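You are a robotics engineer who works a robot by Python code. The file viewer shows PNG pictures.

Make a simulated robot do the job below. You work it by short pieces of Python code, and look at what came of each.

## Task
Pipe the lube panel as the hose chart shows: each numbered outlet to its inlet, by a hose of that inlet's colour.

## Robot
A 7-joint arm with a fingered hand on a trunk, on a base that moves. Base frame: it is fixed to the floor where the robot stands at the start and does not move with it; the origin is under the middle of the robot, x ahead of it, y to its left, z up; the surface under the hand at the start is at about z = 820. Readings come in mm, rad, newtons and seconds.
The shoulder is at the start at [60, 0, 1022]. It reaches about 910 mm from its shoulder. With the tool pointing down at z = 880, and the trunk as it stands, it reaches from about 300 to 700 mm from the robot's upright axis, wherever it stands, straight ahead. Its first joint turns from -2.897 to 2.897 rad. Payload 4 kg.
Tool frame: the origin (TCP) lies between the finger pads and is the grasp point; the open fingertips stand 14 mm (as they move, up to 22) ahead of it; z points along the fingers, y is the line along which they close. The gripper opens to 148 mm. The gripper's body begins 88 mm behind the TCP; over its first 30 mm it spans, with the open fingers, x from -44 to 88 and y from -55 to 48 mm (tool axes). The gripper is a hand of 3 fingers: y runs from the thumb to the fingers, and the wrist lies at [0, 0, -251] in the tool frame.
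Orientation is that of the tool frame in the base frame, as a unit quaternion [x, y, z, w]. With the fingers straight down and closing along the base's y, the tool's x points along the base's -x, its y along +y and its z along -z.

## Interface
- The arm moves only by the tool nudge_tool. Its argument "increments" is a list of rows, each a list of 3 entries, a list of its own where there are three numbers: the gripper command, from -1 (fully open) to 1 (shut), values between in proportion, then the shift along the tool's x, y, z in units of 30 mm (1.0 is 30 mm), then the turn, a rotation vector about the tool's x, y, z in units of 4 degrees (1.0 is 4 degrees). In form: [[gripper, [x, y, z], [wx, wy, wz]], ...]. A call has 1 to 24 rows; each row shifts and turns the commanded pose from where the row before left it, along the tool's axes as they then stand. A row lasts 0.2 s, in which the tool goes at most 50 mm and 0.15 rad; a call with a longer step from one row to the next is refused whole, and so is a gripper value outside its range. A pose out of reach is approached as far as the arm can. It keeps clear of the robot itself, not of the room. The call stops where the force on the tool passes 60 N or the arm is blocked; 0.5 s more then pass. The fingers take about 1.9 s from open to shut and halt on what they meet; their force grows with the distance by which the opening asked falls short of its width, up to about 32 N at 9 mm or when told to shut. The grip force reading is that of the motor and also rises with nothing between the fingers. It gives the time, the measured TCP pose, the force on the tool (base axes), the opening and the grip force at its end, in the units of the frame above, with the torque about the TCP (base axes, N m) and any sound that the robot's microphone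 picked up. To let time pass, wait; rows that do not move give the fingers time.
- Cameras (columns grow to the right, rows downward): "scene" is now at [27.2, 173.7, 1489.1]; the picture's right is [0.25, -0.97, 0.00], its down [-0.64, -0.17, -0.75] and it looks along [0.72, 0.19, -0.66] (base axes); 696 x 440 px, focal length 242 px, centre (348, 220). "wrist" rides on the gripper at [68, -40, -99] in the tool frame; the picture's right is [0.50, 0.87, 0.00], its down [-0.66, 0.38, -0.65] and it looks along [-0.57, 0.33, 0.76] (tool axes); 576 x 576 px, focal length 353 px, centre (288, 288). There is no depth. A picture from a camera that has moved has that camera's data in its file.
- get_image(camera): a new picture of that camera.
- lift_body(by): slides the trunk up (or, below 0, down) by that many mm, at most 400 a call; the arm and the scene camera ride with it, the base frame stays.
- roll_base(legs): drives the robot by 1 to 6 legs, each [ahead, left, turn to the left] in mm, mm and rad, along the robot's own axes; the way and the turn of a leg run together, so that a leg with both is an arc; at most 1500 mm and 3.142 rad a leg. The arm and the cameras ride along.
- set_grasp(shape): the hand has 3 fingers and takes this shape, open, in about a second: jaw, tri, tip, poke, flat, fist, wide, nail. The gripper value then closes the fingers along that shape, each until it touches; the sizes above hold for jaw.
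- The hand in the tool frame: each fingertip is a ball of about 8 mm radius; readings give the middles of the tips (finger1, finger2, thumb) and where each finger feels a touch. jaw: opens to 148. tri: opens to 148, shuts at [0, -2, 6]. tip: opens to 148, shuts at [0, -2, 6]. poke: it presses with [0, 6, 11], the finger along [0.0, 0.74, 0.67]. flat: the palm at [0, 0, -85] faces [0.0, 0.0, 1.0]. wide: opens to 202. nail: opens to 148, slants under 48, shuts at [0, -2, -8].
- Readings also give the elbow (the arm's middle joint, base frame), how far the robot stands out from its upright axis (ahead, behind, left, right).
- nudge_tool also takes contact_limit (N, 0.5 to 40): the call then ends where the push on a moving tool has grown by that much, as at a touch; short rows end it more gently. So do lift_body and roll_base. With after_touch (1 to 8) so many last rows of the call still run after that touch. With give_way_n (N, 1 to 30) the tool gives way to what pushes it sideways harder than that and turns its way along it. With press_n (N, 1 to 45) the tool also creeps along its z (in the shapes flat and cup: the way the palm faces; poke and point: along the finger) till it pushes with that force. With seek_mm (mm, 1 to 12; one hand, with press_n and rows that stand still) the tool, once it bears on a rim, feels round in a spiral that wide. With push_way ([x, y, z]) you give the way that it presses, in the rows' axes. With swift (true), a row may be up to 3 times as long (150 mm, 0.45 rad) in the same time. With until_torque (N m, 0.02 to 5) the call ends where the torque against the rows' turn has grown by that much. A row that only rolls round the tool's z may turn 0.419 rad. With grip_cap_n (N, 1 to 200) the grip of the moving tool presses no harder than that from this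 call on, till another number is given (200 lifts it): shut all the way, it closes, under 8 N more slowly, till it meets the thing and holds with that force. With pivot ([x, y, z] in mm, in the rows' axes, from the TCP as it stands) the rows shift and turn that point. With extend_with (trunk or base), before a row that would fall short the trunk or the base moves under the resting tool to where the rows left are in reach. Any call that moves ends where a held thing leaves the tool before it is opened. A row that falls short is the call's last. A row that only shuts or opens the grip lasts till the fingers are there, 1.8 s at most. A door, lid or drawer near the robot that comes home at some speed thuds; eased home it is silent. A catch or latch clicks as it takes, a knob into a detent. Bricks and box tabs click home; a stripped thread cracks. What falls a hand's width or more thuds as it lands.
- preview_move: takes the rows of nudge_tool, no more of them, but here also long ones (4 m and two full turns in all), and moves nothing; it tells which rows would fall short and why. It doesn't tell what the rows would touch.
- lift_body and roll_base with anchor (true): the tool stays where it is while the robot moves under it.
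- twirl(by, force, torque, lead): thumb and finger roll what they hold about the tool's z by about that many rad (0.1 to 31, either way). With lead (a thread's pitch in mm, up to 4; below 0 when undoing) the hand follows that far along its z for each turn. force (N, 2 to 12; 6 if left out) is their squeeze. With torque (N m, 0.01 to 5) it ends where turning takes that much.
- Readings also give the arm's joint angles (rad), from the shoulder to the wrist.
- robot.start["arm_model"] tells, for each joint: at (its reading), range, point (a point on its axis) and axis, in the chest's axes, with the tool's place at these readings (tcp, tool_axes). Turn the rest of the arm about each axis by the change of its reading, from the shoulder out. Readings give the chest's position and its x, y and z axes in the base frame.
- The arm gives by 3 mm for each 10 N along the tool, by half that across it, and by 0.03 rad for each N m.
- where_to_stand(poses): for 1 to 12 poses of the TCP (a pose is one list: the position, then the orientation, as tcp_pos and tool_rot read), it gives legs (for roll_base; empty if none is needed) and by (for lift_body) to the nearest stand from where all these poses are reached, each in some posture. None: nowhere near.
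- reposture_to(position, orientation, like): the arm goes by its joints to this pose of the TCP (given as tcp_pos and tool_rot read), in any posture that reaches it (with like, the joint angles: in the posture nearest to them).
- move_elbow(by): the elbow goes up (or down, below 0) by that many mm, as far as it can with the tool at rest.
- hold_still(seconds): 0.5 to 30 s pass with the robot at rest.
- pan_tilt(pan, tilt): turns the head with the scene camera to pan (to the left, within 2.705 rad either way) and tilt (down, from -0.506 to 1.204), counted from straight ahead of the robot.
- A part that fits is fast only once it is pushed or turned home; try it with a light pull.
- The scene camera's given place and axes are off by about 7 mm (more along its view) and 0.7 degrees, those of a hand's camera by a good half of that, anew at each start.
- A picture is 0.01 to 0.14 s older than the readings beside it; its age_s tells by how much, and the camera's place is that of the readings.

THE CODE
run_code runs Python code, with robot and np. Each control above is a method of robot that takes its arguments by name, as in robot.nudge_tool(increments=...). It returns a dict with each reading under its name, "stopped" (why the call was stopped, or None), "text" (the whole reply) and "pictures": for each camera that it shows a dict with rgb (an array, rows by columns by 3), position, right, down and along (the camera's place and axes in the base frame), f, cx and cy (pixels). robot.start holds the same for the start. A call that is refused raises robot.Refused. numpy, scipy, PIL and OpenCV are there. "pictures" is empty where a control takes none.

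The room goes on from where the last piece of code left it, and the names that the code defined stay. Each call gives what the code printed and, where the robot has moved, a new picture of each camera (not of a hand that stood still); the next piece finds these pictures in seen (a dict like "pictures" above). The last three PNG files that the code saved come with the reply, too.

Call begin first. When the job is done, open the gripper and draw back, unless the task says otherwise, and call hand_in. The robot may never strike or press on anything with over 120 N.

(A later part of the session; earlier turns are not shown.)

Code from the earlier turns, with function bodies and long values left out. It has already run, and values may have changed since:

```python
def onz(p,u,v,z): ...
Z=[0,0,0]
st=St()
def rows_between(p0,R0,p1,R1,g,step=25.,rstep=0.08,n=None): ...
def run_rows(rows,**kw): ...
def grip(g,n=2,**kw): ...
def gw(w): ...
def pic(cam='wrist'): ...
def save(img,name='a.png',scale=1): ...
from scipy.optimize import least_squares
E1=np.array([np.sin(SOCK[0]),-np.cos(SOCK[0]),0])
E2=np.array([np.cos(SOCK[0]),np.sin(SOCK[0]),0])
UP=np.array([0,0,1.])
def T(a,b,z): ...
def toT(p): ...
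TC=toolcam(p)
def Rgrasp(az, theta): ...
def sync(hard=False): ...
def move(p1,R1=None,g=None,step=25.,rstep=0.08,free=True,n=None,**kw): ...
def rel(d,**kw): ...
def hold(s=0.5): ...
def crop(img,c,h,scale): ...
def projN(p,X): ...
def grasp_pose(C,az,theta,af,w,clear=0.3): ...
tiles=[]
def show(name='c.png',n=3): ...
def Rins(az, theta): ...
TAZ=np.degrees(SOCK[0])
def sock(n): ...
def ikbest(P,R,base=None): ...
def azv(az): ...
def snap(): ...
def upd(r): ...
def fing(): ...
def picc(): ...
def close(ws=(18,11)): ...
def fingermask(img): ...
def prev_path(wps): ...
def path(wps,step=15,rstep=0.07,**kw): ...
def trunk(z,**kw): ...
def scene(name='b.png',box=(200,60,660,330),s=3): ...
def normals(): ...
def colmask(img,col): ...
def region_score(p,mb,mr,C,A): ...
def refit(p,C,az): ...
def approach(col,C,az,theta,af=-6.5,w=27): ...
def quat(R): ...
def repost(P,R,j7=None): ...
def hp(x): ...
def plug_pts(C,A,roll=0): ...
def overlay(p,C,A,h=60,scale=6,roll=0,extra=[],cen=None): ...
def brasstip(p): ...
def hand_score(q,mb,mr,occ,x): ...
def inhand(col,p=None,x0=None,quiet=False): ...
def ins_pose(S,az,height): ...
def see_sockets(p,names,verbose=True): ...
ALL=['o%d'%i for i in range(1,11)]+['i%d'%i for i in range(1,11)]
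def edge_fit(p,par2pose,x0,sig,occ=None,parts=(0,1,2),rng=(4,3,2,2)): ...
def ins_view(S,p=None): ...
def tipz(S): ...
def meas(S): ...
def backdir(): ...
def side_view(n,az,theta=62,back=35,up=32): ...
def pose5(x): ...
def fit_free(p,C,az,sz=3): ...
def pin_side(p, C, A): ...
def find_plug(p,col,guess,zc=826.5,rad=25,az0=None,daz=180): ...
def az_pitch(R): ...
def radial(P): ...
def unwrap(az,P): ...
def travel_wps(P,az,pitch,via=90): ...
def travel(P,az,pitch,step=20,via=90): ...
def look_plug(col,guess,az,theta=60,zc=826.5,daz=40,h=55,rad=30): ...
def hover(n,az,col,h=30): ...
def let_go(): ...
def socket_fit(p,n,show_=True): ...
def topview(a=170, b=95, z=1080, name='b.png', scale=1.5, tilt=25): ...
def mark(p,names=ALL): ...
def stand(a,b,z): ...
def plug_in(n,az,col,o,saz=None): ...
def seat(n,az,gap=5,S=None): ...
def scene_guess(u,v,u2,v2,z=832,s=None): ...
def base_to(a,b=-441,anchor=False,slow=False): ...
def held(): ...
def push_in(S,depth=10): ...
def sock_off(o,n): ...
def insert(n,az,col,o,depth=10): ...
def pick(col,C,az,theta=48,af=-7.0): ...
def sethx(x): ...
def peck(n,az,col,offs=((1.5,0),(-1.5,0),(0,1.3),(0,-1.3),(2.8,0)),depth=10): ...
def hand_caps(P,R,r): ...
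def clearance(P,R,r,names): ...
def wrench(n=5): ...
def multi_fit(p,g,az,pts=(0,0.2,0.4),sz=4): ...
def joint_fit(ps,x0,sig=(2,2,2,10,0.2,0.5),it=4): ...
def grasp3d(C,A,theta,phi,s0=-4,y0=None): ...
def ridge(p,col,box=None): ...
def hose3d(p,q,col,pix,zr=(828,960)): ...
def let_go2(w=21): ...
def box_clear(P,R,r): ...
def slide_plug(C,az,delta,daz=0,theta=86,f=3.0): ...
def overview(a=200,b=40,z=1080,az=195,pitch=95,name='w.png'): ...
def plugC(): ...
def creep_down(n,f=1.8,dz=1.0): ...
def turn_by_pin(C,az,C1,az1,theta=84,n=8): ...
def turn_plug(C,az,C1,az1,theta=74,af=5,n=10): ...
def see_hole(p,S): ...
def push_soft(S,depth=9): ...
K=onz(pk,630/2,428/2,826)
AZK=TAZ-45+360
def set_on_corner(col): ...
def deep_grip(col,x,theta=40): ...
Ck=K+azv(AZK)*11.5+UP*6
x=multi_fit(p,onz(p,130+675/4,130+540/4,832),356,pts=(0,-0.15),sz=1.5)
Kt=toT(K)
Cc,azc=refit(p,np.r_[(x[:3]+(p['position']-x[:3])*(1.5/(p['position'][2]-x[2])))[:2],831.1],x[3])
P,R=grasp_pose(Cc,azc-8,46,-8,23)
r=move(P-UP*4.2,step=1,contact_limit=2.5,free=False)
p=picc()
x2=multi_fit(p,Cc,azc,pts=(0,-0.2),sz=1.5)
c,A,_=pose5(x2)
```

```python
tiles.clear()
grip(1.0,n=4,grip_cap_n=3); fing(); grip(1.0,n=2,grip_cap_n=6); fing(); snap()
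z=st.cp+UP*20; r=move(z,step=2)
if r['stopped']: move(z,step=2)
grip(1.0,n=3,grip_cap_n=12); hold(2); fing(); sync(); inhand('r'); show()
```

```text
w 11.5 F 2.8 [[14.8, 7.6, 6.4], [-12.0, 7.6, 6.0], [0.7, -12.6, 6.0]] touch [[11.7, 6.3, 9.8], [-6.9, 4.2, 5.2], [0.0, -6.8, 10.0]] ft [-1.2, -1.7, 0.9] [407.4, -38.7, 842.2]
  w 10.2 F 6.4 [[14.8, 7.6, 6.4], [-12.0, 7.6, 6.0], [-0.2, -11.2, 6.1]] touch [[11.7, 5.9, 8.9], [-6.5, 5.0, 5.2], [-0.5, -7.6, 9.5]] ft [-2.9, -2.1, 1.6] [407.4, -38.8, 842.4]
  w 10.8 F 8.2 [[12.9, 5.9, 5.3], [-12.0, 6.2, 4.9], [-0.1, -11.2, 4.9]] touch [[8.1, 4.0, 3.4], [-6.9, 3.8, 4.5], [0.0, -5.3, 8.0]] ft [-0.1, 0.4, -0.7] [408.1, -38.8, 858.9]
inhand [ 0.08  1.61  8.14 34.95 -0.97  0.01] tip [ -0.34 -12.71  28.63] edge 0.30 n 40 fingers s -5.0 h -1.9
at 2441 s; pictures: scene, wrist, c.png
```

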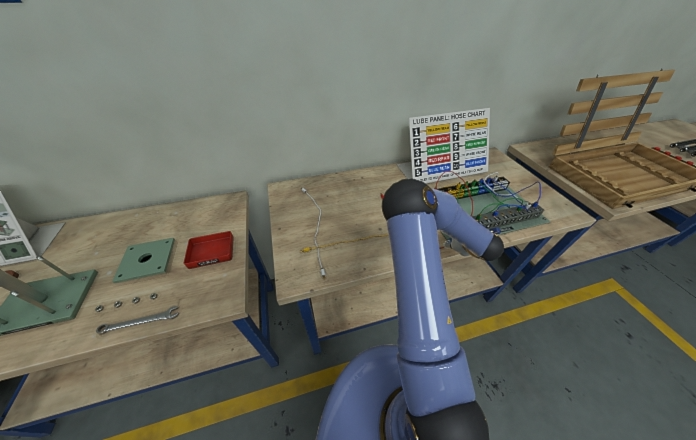

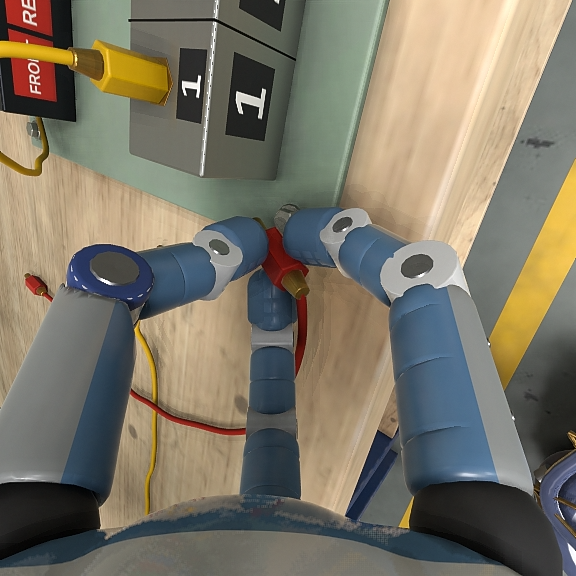

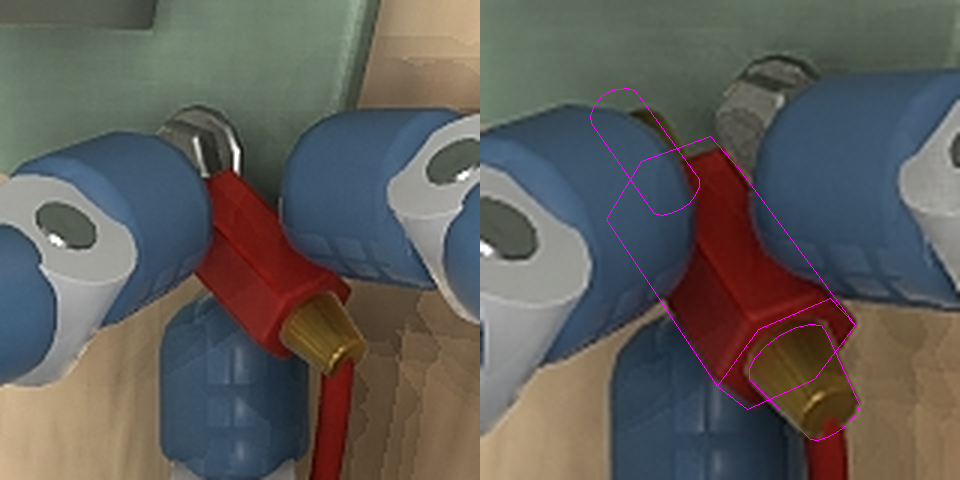

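```python
tiles.clear()
path([(T(-60,-55,940),Rgrasp(340,60)),(T(-80,-10,1040),Rgrasp(300,85)),(T(-90,20,1060),Rgrasp(250,90)),(T(-100,30,1070),Rgrasp(205,92))],step=12,rstep=0.07); held()
base_to(-290,-520,slow=True); held(); trunk(1055)
path([(T(100,35,1050),Rgrasp(198,105))],step=10); held()
base_to(-180,-520,anchor=True); hold(); sync(True); inhand('r',x0=st.hx); fing(); show(); pa=picc()
s=scene('b.png',(290,150,550,300),5)
```

```text
PREVIEW (6 rows each): would fall short: row 18 (row 18: the arm is stretched; short by 4.0 mm and 0.052 rad; the last pose is in reach with the trunk moved by 50.0 mm; with extend_with the robot looks for a place from which the rows are in reach)
fingertips at the last pose, as now bent (base frame): [[482.0, 43.0, 1065.0], [493.0, 20.0, 1065.0], [472.0, 24.0, 1065.0]]
Traceback (most recent call last):
  File "code192", line 3, in <module>
    path([(T(-60,-55,940),Rgrasp(340,60)),(T(-80,-10,1040),Rgrasp(300,85)),(T(-90,20,1060),Rgrasp(250,90)),(T(-100,30,1070),Rgrasp(205,92))],step=12,rstep=0.07); held()
    ~~~~^^^^^^^^^^^^^^^^^^^^^^^^^^^^^^^^^^^^^^^^^^^^^^^^^^^^^^^^^^^^^^^^^^^^^^^^^^^^^^^^^^^^^^^^^^^^^^^^^^^^^^^^^^^^^^^^^^^^^^^^^^^^^^^^^^^^^^^^^^^^^^^^^^^^^^^^
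  File "code24", line 11, in path
    if not prev_path(wps): raise RuntimeError('not in reach')
                           ^^^^^^^^^^^^^^^^^^^^^^^^^^^^^^^^^^
RuntimeError: not in reach
at 2441 s; pictures: scene, wrist
```

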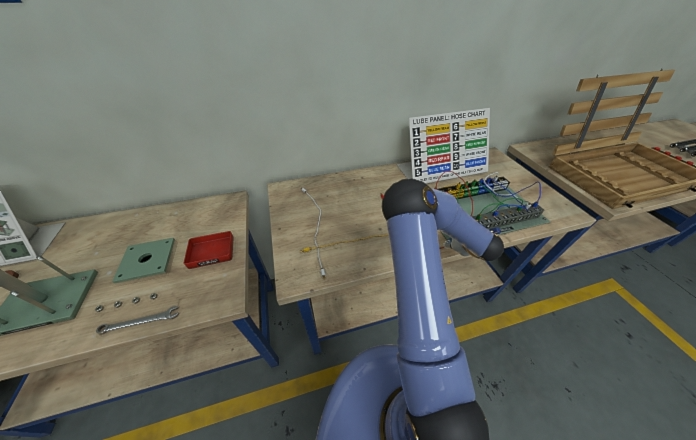

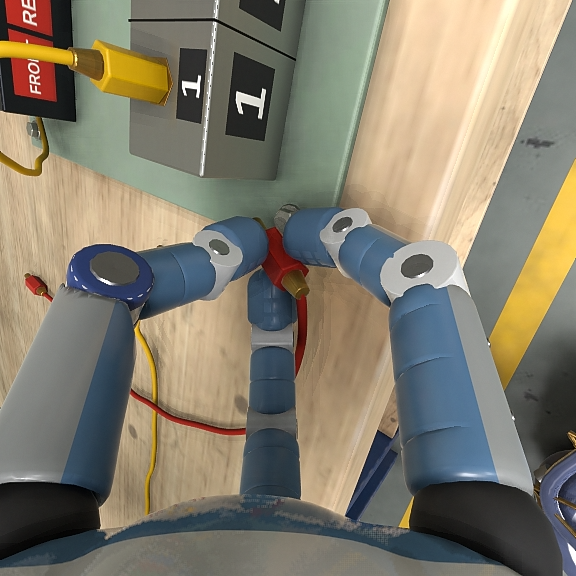

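```python
tiles.clear()
path([(T(-80,-70,885),Rgrasp(330,47)),(T(-130,-85,890),Rgrasp(305,48)),(T(-200,-70,900),Rgrasp(275,52)),(T(-190,-40,950),Rgrasp(250,70))],step=8,rstep=0.05); held()
print(prev_path([(T(-140,10,1060),Rgrasp(205,92))]))
```

```text
at [-189.71  -39.85  949.94] q [-0.243, 0.723, -0.478, 1.403, -0.035, 1.152, -1.354] w 10.8 F 8.6 ft [-0.1, -0.2, -0.3]
True
at 2450 s; pictures: scene, wrist
```

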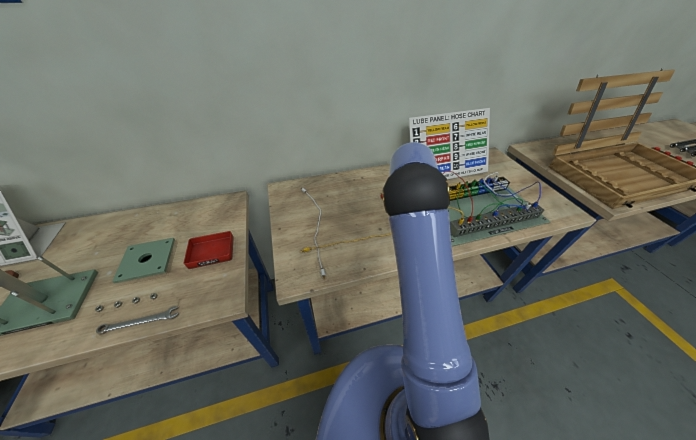

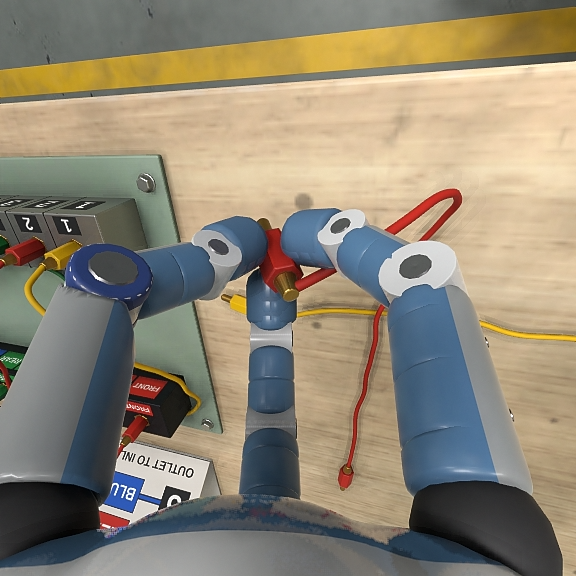

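```python
tiles.clear()
path([(T(-170,20,1070),Rgrasp(210,92))],step=12,rstep=0.07); held()
base_to(-300,-515,slow=True); held()
path([(T(100,45,1060),Rgrasp(198,105))],step=10); held()
base_to(-180,-520,anchor=True); hold(); sync(True); inhand('r'); fing(); show(); pa=picc()
s=scene('b.png',(290,150,550,300),5)
```

```text
at [-169.83   19.97 1070.  ] q [0.003, 0.757, -0.463, 0.888, 0.339, 1.527, -0.885] w 10.8 F 8.5 ft [-0.9, -0.1, -1.1]
base [-298.35 -511.18] -0.006 tcp [ -19.56   61.32 1069.5 ] q [0.003, 0.757, -0.463, 0.89, 0.339, 1.525, -0.887]
at [ 100.51   46.18 1060.95] q [0.274, 0.794, -0.417, 0.867, 0.506, 1.37, -0.932] w 10.8 F 7.9 ft [0.7, -0.8, -0.2]
base [-183.88 -523.95] 0.004 tcp [ 100.56   44.58 1060.6 ] q [-0.017, 0.55, -0.466, 1.302, 0.438, 1.159, -0.812]
inhand [ 0.31  1.08  5.66 12.83 -0.86 -0.26] tip [-0.06 -4.47 30.03] edge 0.39 n 30 fingers s -1.6 h -4.8
  w 10.8 F 8.6 [[12.5, 6.0, 5.3], [-10.8, 6.3, 5.0], [0.2, -11.5, 4.2]] touch [[7.4, 2.5, 3.8], [-6.5, 3.0, 5.2], [0.1, -5.3, 4.9]] ft [-0.5, 0.5, 0.3] [548.7, -160.6, 1060.6]
at 2465 s; pictures: scene, wrist, c.png, b.png
```

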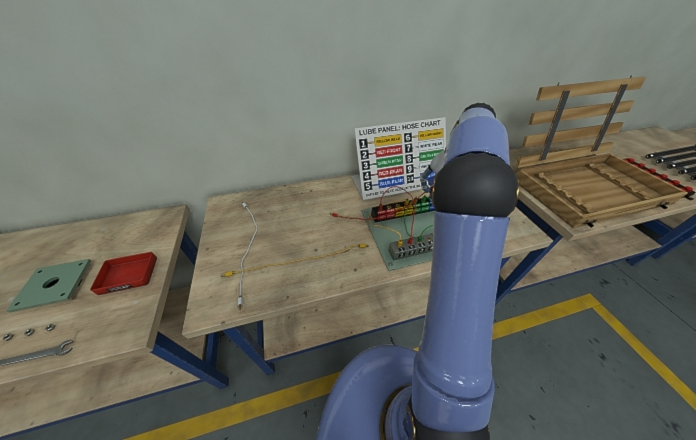

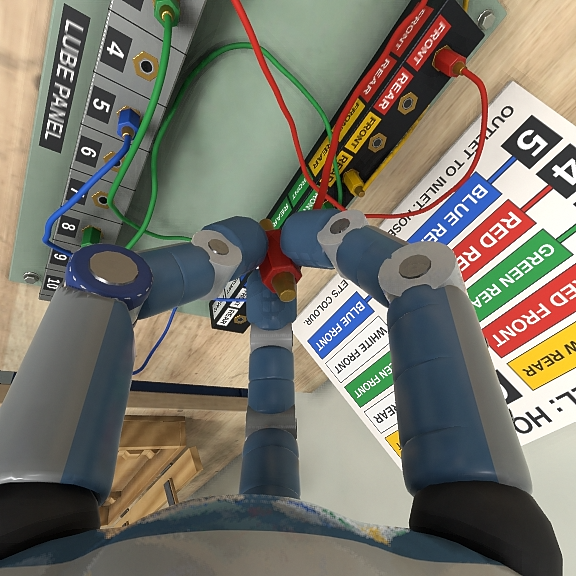

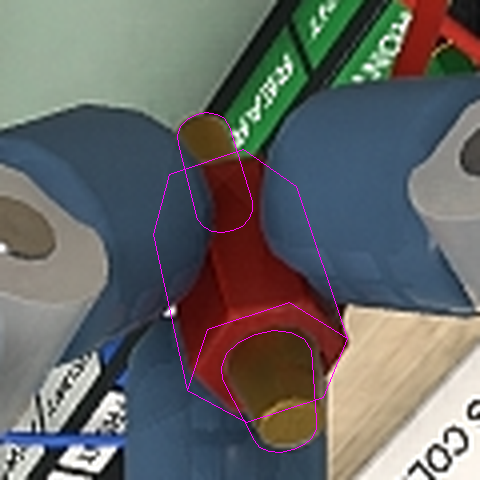

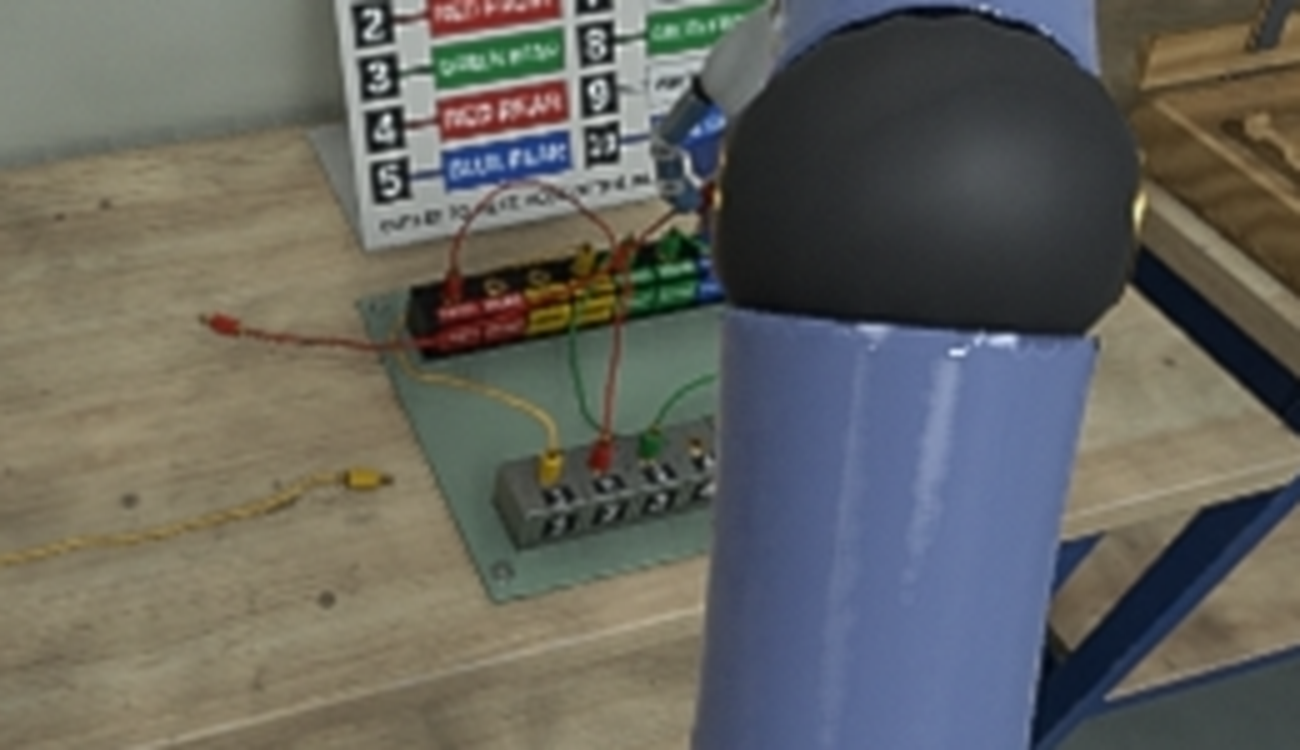

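```python
tiles.clear()
a0=TAZ; S0=sock('o4'); P,R=ins_pose(S0,a0,0); print(clearance(P-UP*9,R,13,['o3','o5']),clearance(P+UP*14+E2*24,R,13,['o3','o5']),clearance(P+UP*14+E2*12,R,13,['o3','o5']))
P,R=ins_pose(S0+E2*28,a0,75); path([(P,R)],step=10); hold(); sync(); o=see_sockets(picc(),ALL)
P,R=ins_pose(S0+E2*26,a0,16); r=move(P,R,step=3,contact_limit=3); hold(); sync(); held(); pb=picc()
if not r['stopped']:
    P,R=ins_pose(S0,a0,12); r=move(P,R,step=2,contact_limit=3); hold(); sync(); held()
inhand('r',x0=st.hx); off,d_,l_=see_hole(picc(),S0); ins_view(S0+off); fing(); show()
save(pb['rgb'],'w.png',2)
```

```text
{'o3': 5.6, 'o5': 4.3} {'o3': 25.7, 'o5': 25.2} {'o3': 20.5, 'o5': 19.8}
at [113.76  26.38 974.16] q [0.023, 0.613, -0.433, 1.464, 0.475, 0.979, -0.869] w 10.8 F 9.0 ft [-0.1, -0.8, 0.4]
sockets {'o4': [0.0, -0.25], 'o6': [-0.25, -0.75], 'i2': [0.5, -1.25], 'i3': [0.25, -1.0]}
inhand [ 0.34  0.85  4.85 12.56 -1.3  -0.25] tip [-0.23 -4.58 29.25] edge 0.38 n 29 fingers s -0.9 h -5.2
  hole corr 0.61  a 0.00 b 0.00  along 0.00 lateral 0.00
  w 10.9 F 8.6 [[12.5, 6.0, 5.3], [-10.8, 6.3, 5.0], [0.2, -11.5, 4.2]] touch [[7.6, 2.4, 4.1], [-6.2, 3.4, 4.6], [-0.2, -5.1, 5.9]] ft [0.9, 0.3, -0.3] [507.2, -186.6, 911.0]
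at 2476 s; pictures: scene, wrist, c.png, w.png
```

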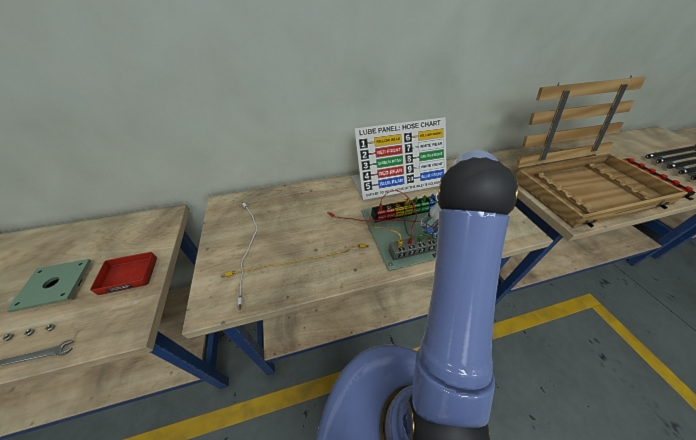

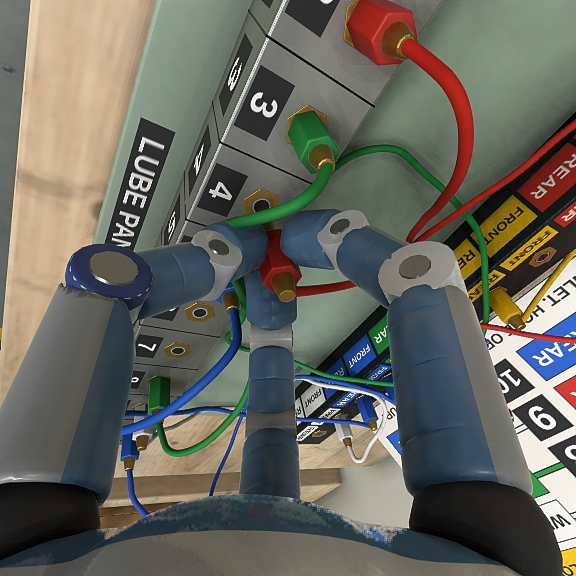

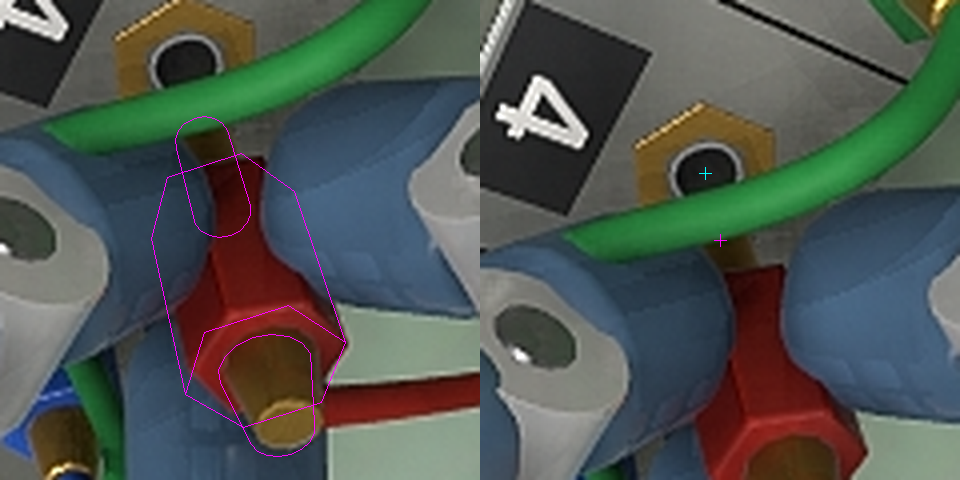

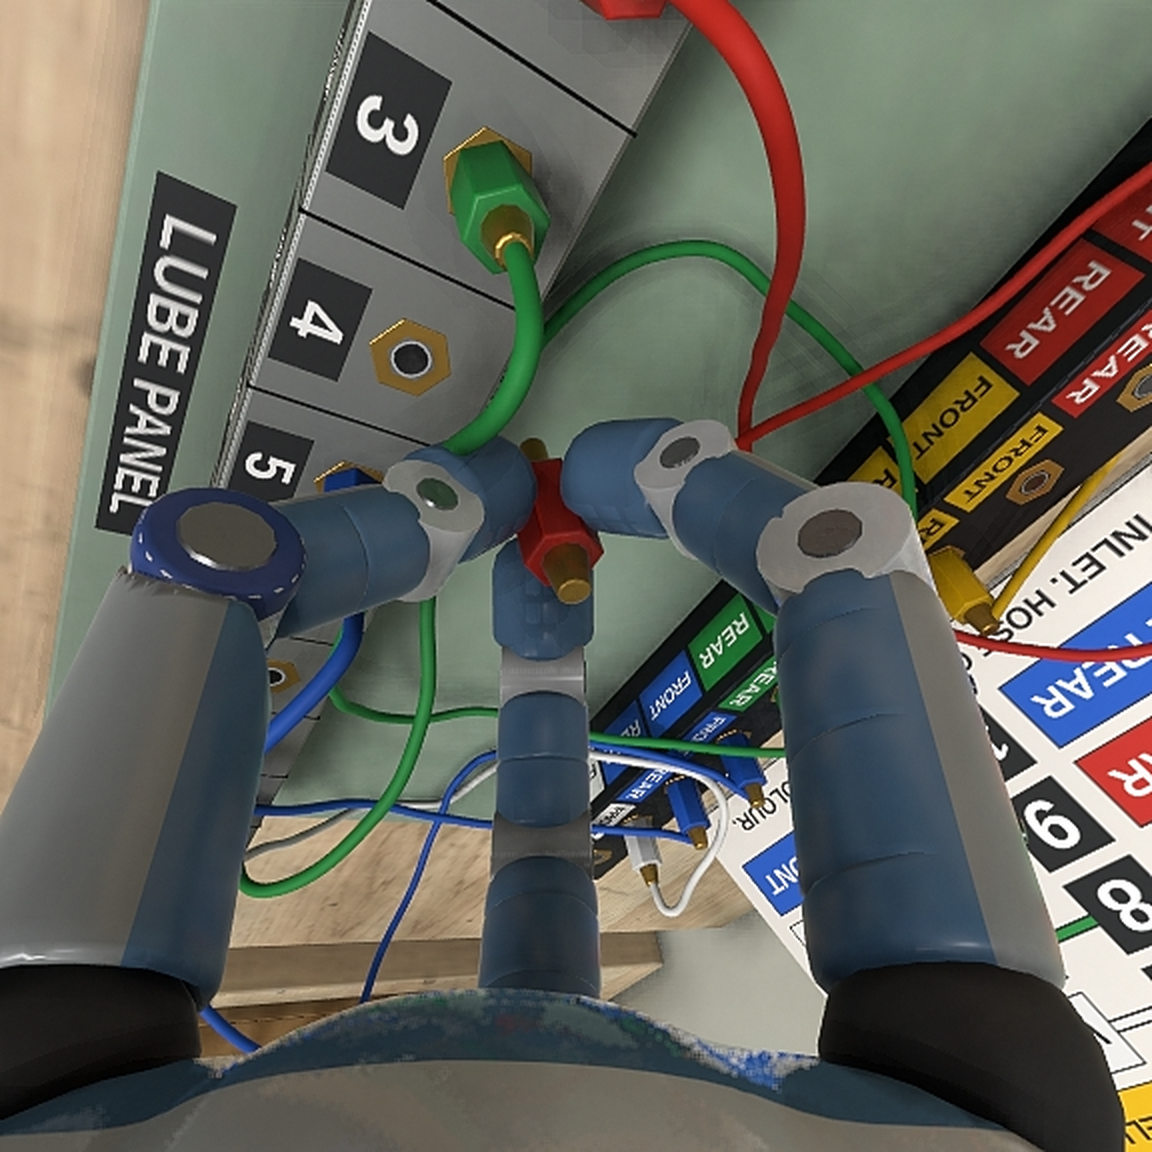

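```python
tiles.clear()
inhand('r',p=pb,x0=[0.3,1.1,5.7,13.5,-0.8,-0.2])
S=S0+0.1*E1+0.1*E2; st.S=S
P,R=ins_pose(S,a0,5); move(P,R,step=2); hold(); sync()
P,R=ins_pose(S,a0,1.5); move(P,R,step=2); hold(); sync(); ins_view(S)
d,F=push_soft(S); fing(); ins_view(S); show()
```

```text
inhand [ 0.31  0.96  5.07 12.42 -1.22 -0.27] tip [-0.22 -4.42 29.48] edge 0.37 n 30 fingers s -1.0 h -5.1
  -0.5/1.3;  0.6/1.8;  1.5/3.1;[-0.44, 2.03, 3.09]
  w 11.0 F 11.6 [[12.5, 6.0, 5.3], [-10.8, 6.3, 5.0], [-0.3, -10.2, 5.4]] touch [[6.2, 4.2, 3.9], [-6.8, 2.9, 5.3], [0.0, -4.9, 6.0]] ft [-0.8, 1.7, 2.5] [506.5, -187.1, 896.8]
at 2482 s; pictures: scene, wrist, c.png
```

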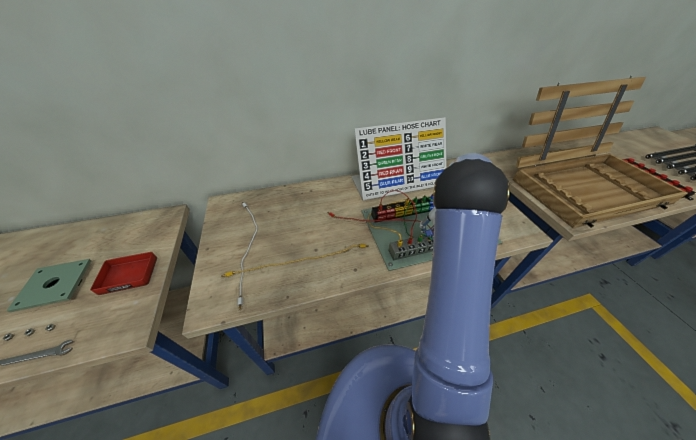

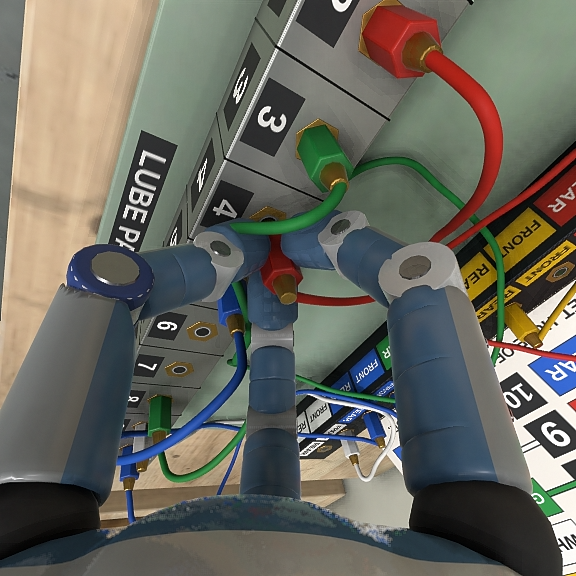

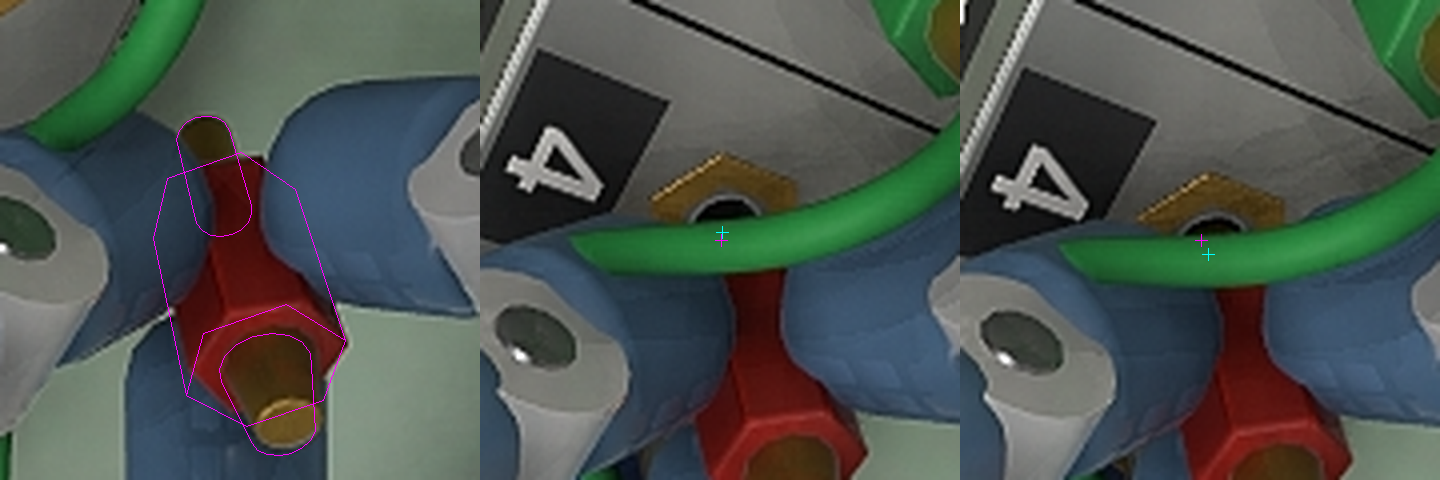

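```python
tiles.clear()
Fa,Ma=wrench(3); move(st.cp+UP*5,step=1.5,free=False); Fb,Mb=wrench(3); print(Fa,Ma,Fb,Mb)
im,o_=crop(pb['rgb'],(275,258),50,12); save(np.clip(im.astype(float)*1.6,0,255).astype(np.uint8),'w.png'); print(o_)
```

```text
[-0.6   2.32  2.98] [0.03 0.05 0.01] [0.42 0.64 0.38] [-0.01 -0.01 -0.02]
(225, 208)
at 2486 s; pictures: scene, wrist, w.png
```

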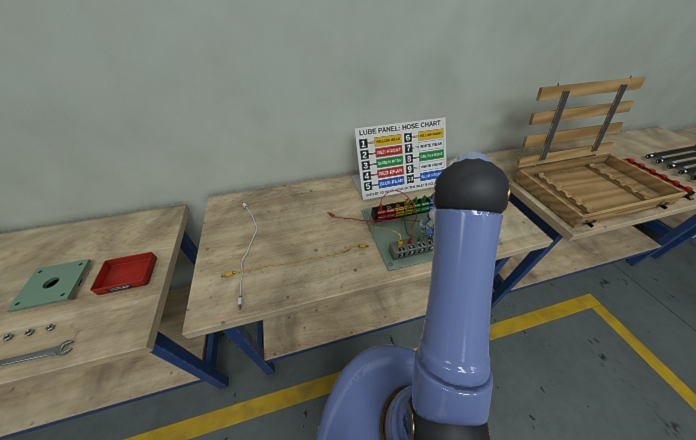

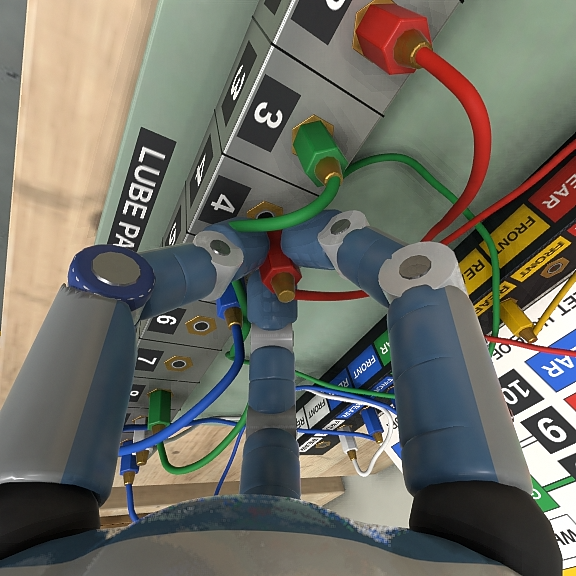

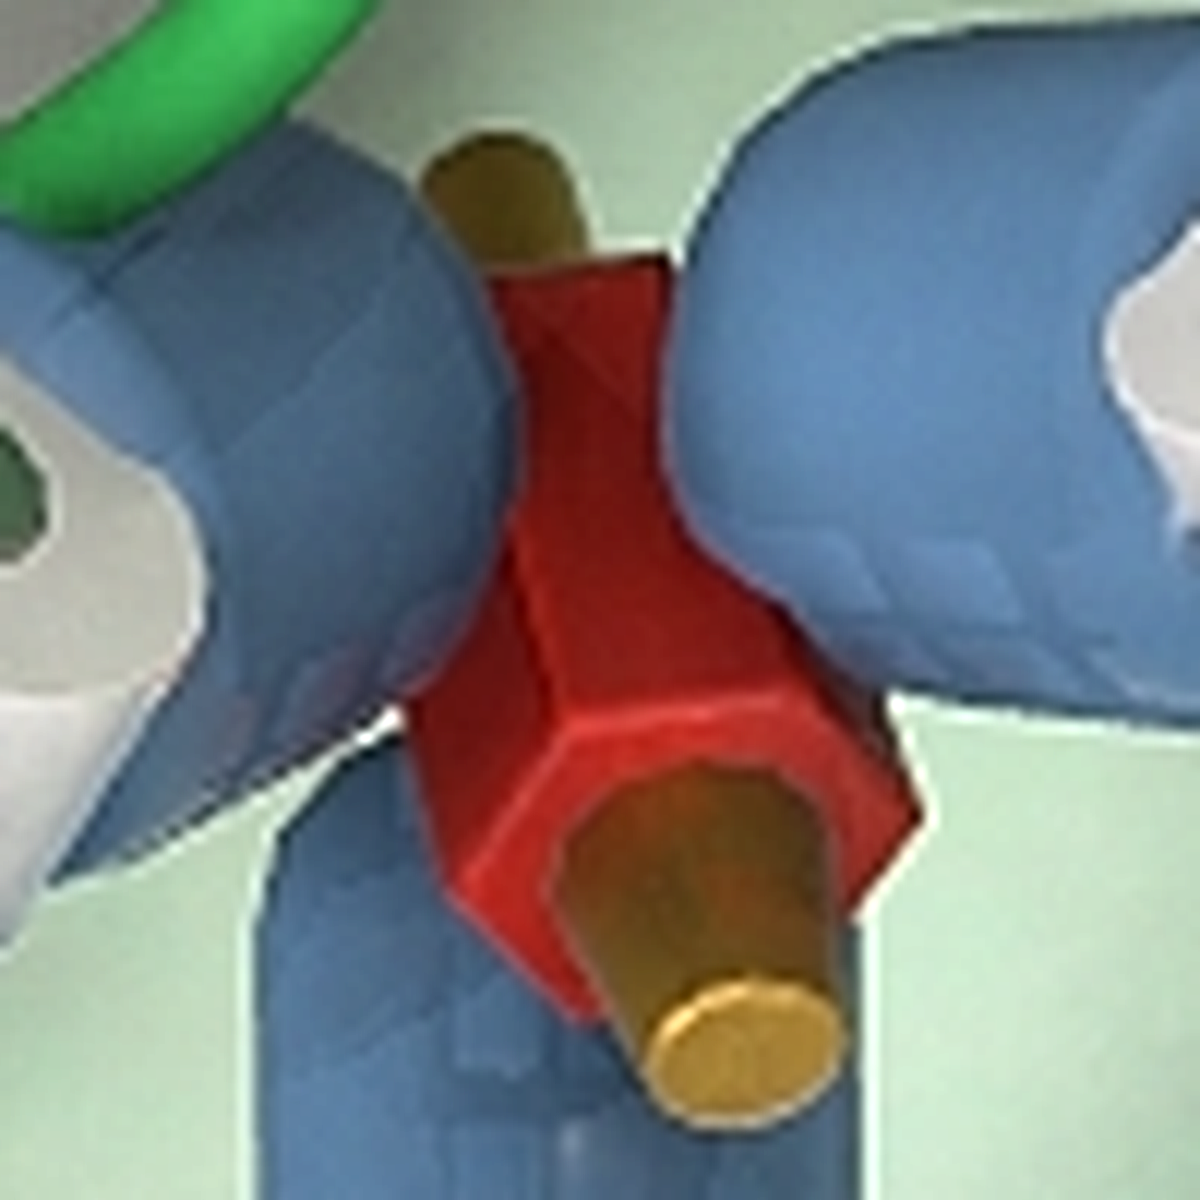

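```python
obs=np.array([(577,1022),(445,885),(562,718),(795,685),(925,820),(488,278),(668,253),(745,1053),(496,187)])/12+np.array([225,208])
def feat(x,k0,sg):
    C_,A_,ro=hp(x); PP=plug_pts(C_,A_,ro)[1]; idx=[(k0+sg*i)%6 for i in range(5)]
    return projN(TC,np.vstack([PP[6:][idx],PP[:6][idx[2:4]],C_-19*A_,C_+23.8*A_]))
res=[]
for k0 in range(6):
  for sg in (1,-1):
    def f(x):
        C_,A_,_=hp(x); q=C_+A_*(5-C_[2])/A_[2]
        return np.r_[((feat(x,k0,sg)-obs)/0.6).ravel(),(q[:2]-[0.4,1.1])/0.5,x[5]/3]
    r=least_squares(f,[0.3,1,5.5,13,-1,0]); res.append((r.cost,r.x,k0,sg))
res.sort(key=lambda t:t[0]); c,x,k0,sg=res[0]; C_,A_,_=hp(x); print(c,x,'tip',C_+25*A_,'old',st.tip); print((feat(x,k0,sg)-obs).round(1).T)
dt=st.cR@(C_+25*A_-st.tip); print('shift a %.2f b %.2f z %.2f'%(dt@E1,dt@E2,dt[2]))
```

```text
27.95709894614086 [-0.13  1.68  7.15 11.71 -1.59 -0.  ] tip [-0.83 -3.39 31.62] old [-0.22 -4.42 29.48]
[[-0.5 -0.3 -0.2  1.6  0.5 -3.1  0.8 -0.5  1.2]
 [ 0.3  0.6 -0.2 -0.2  0.6 -0.8 -0.9 -0.3  0.6]]
shift a 0.57 b 1.46 z -1.88
at 2486 s; pictures: none, as the robot has not moved
```

```python
tiles.clear()
S=S0-1.1*E1-0.6*E2; 
P,R=ins_pose(S,a0,2.0); move(P,R,step=1.5); hold(); sync(); ins_view(S)
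d,F=push_soft(S); fing(); ins_view(S); show()
```

```text
-1.1/0.5;  -0.0/1.2;  1.1/1.6;  2.0/2.7;  2.9/3.9;  3.8/4.9;[-0.35, 0.16, 4.94]
  w 10.3 F 12.1 [[11.5, 5.5, 5.4], [-10.8, 6.3, 5.0], [-0.3, -10.2, 5.4]] touch [[7.2, 3.3, 3.7], [-7.4, 2.7, 5.1], [0.0, -4.8, 6.0]] ft [-0.6, -0.2, 4.3] [506.1, -186.7, 894.2]
at 2493 s; pictures: scene, wrist, c.png
```

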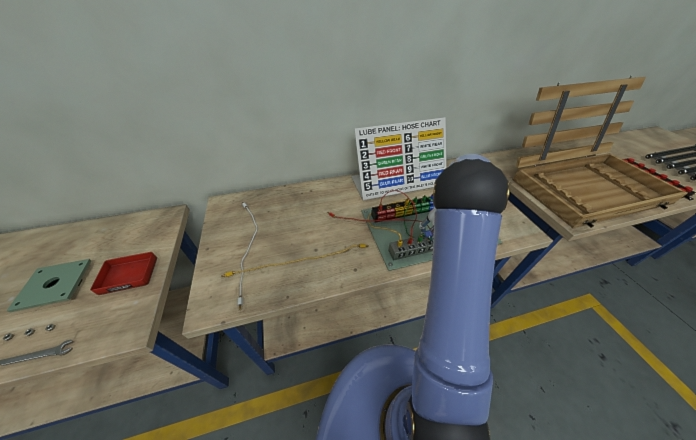

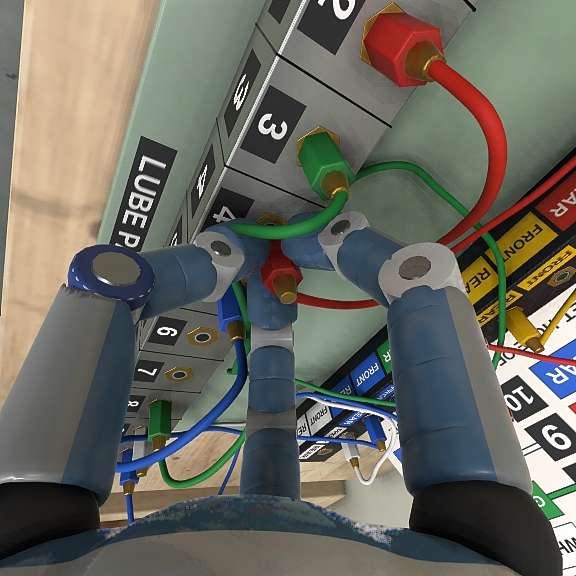

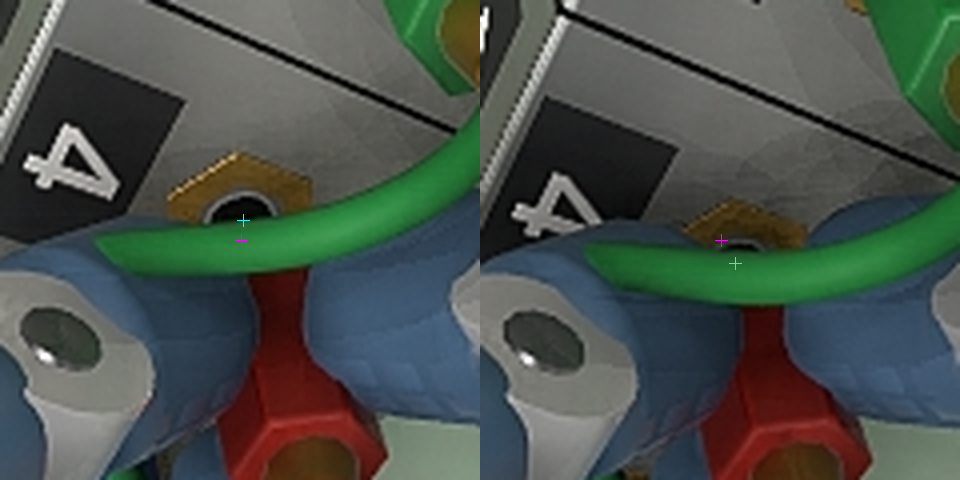

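```python
tiles.clear()
def push_more(S,n=6,fmax=8.5,depth=10.5):
    for k in range(n):
        r=run_rows(rows_between(st.cp,st.cR,st.cp-UP*1.5,st.cR,st.g,n=1)+[[st.g,Z,Z]]*3); st.cp=st.cp-UP*1.5
        F=r.get('mean force') or r['ft_force']; d=-tipz(S)[2]-0.35*F[2]; print('  %.1f/%.1f'%(d,F[2]),end=';')
        if r['stopped']: sync(True); break
        if d>=depth or F[2]>fmax: break
    print(F); return d,F
snap(); d,F=push_more(S,5); fing(); snap(); show()
```

```text
5.6/4.2;  6.9/4.7;  7.6/6.9;  8.6/8.4;  9.3/10.7;[-1.03, 0.94, 10.66]
  w 10.7 F 12.3 [[11.5, 5.5, 5.4], [-10.8, 6.3, 5.0], [0.2, -9.0, 5.2]] touch [[7.8, 4.1, 4.2], [-7.0, 2.9, 4.9], [0.1, -4.2, 6.1]] ft [-1.3, 0.5, 10.2] [506.3, -186.0, 888.9]
at 2498 s; pictures: scene, wrist, c.png
```

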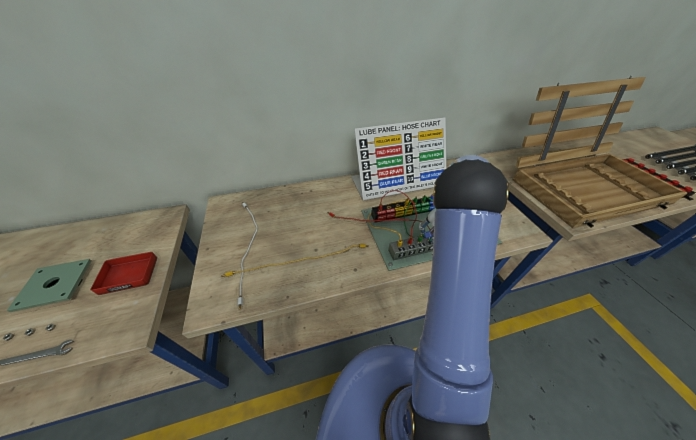

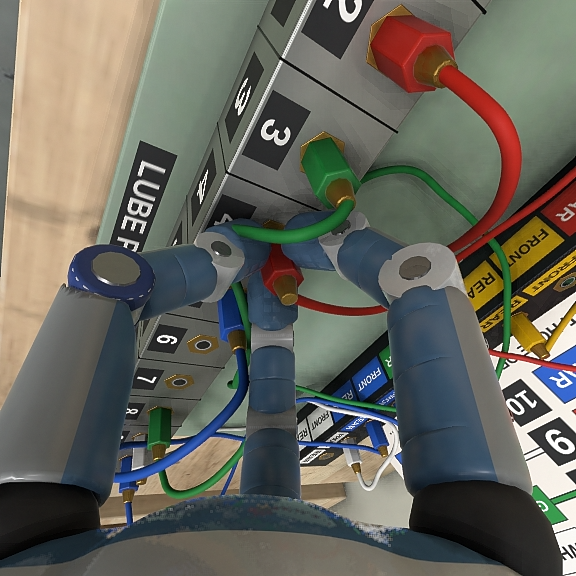

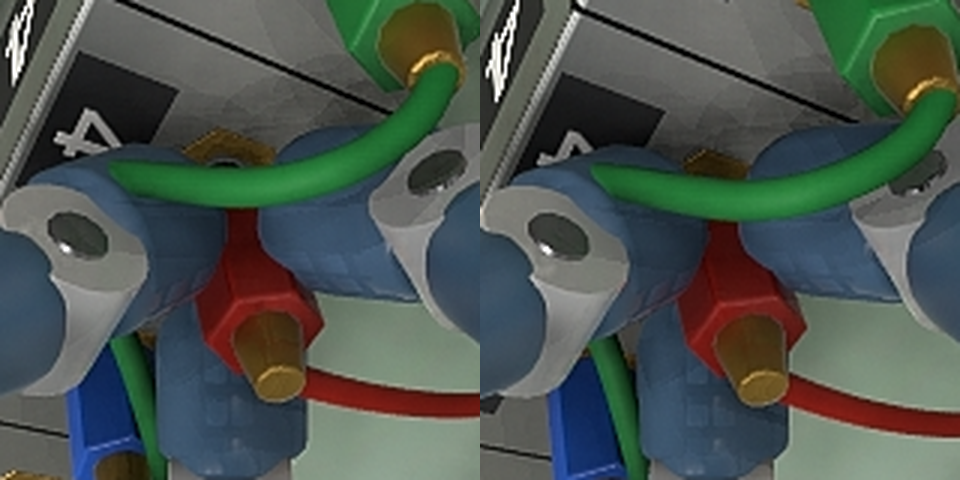

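```python
tiles.clear()
def seat_here(n,S,az=None):
    az=TAZ if az is None else az
    F=st.r.get('mean force') or [0,0,0]
    rel(UP*min(4,max(0,F[2])*0.4),step=2,free=False)
    rel(UP*2,g=gw(20),n=4,free=False); rel(UP*6,step=3,free=False)
    move(S+UP*44,Rins(az,0),g=gw(21),step=3,rstep=0.04); hold(); sync(); snap()
    grip(gw(5),n=3,grip_cap_n=30); log=[]
    for k in range(18):
        r=run_rows(rows_between(st.cp,st.cR,st.cp-UP*1.75,st.cR,st.g,n=1)+[[st.g,Z,Z]]*2); st.cp=st.cp-UP*1.75
        F=r.get('mean force') or r['ft_force']; log.append('%.1f/%.0f%s'%(r['tcp_pos'][2]-S[2],F[2],'*' if 'heard' in r['text'] else ''))
        if r['stopped'] or F[2]>21 or np.hypot(F[0],F[1])>9: break
    print('  seat',n,' '.join(log),F,'w',r['grip_width'])
    if r['stopped']: sync(True)
    move(S+UP*36,step=3,free=False); grip(gw(22)); move(S+UP*43,step=4); snap(); move(S+UP*110,step=6); snap()
seat_here('o4',S0); show()
```

```text
>> heard: snap
  seat o4 42.8/5 42.3/7 42.5/8 40.7/10 40.3/12 38.0/10* 35.9/10 35.6/14 35.6/17 35.3/21 35.1/23 [1.89, -0.4, 22.98] w 4.0
at 2518 s; pictures: scene, wrist, c.png
```

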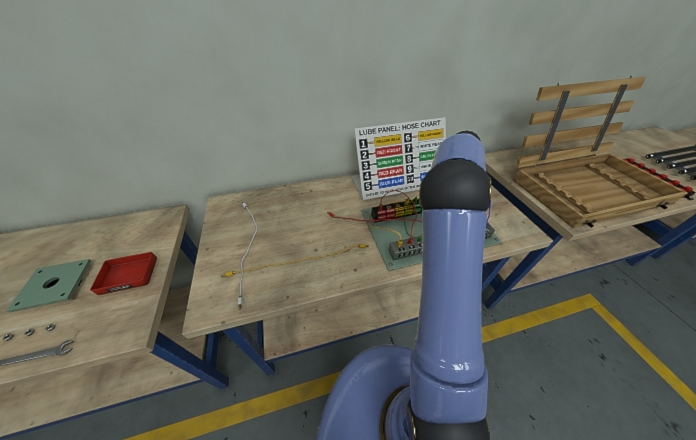

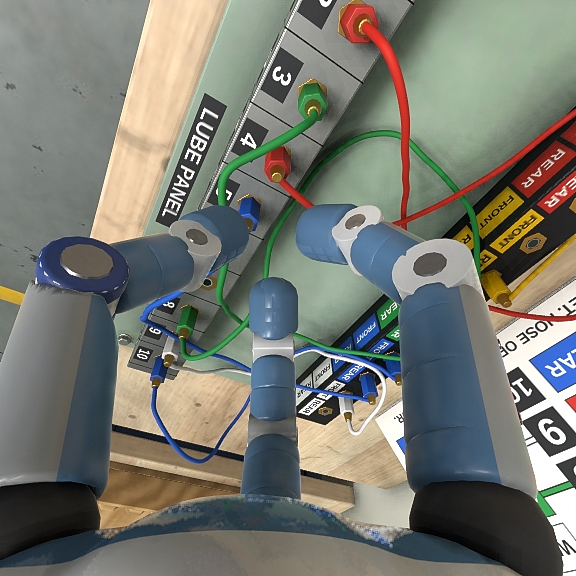

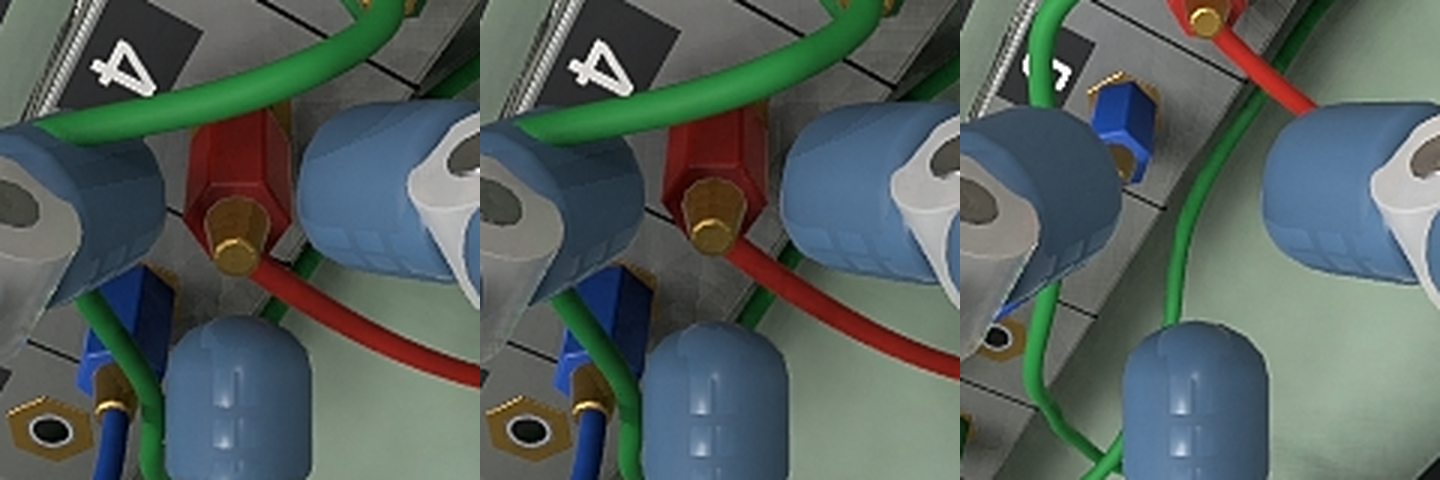

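```python
tiles.clear()
s=pic('scene'); g,a_=scene_guess(334,214.7,345,216,z=826.5,s=s)
move(st.cp+UP*70,step=12); grip(gw(60),n=1)
base_to(-250,-441); trunk(1070)
print(ikbest(*grasp_pose(g,a_,48,-7,24)))
s=scene('b.png',(300,150,560,320),5)
```

```text
guess [-188.67  247.95  826.5 ] 80.75627400569844
base [-251.21 -438.46] -0.001 tcp [  51.5    82.01 1048.7 ] q [-0.017, 0.637, -0.511, 1.182, 0.3, 1.398, -0.728]
(array([0.09, 1.08, 0.03, 1.16, 0.86, 1.03, 1.15]), 0, 0.98)
at 2523 s; pictures: scene, wrist, b.png
```

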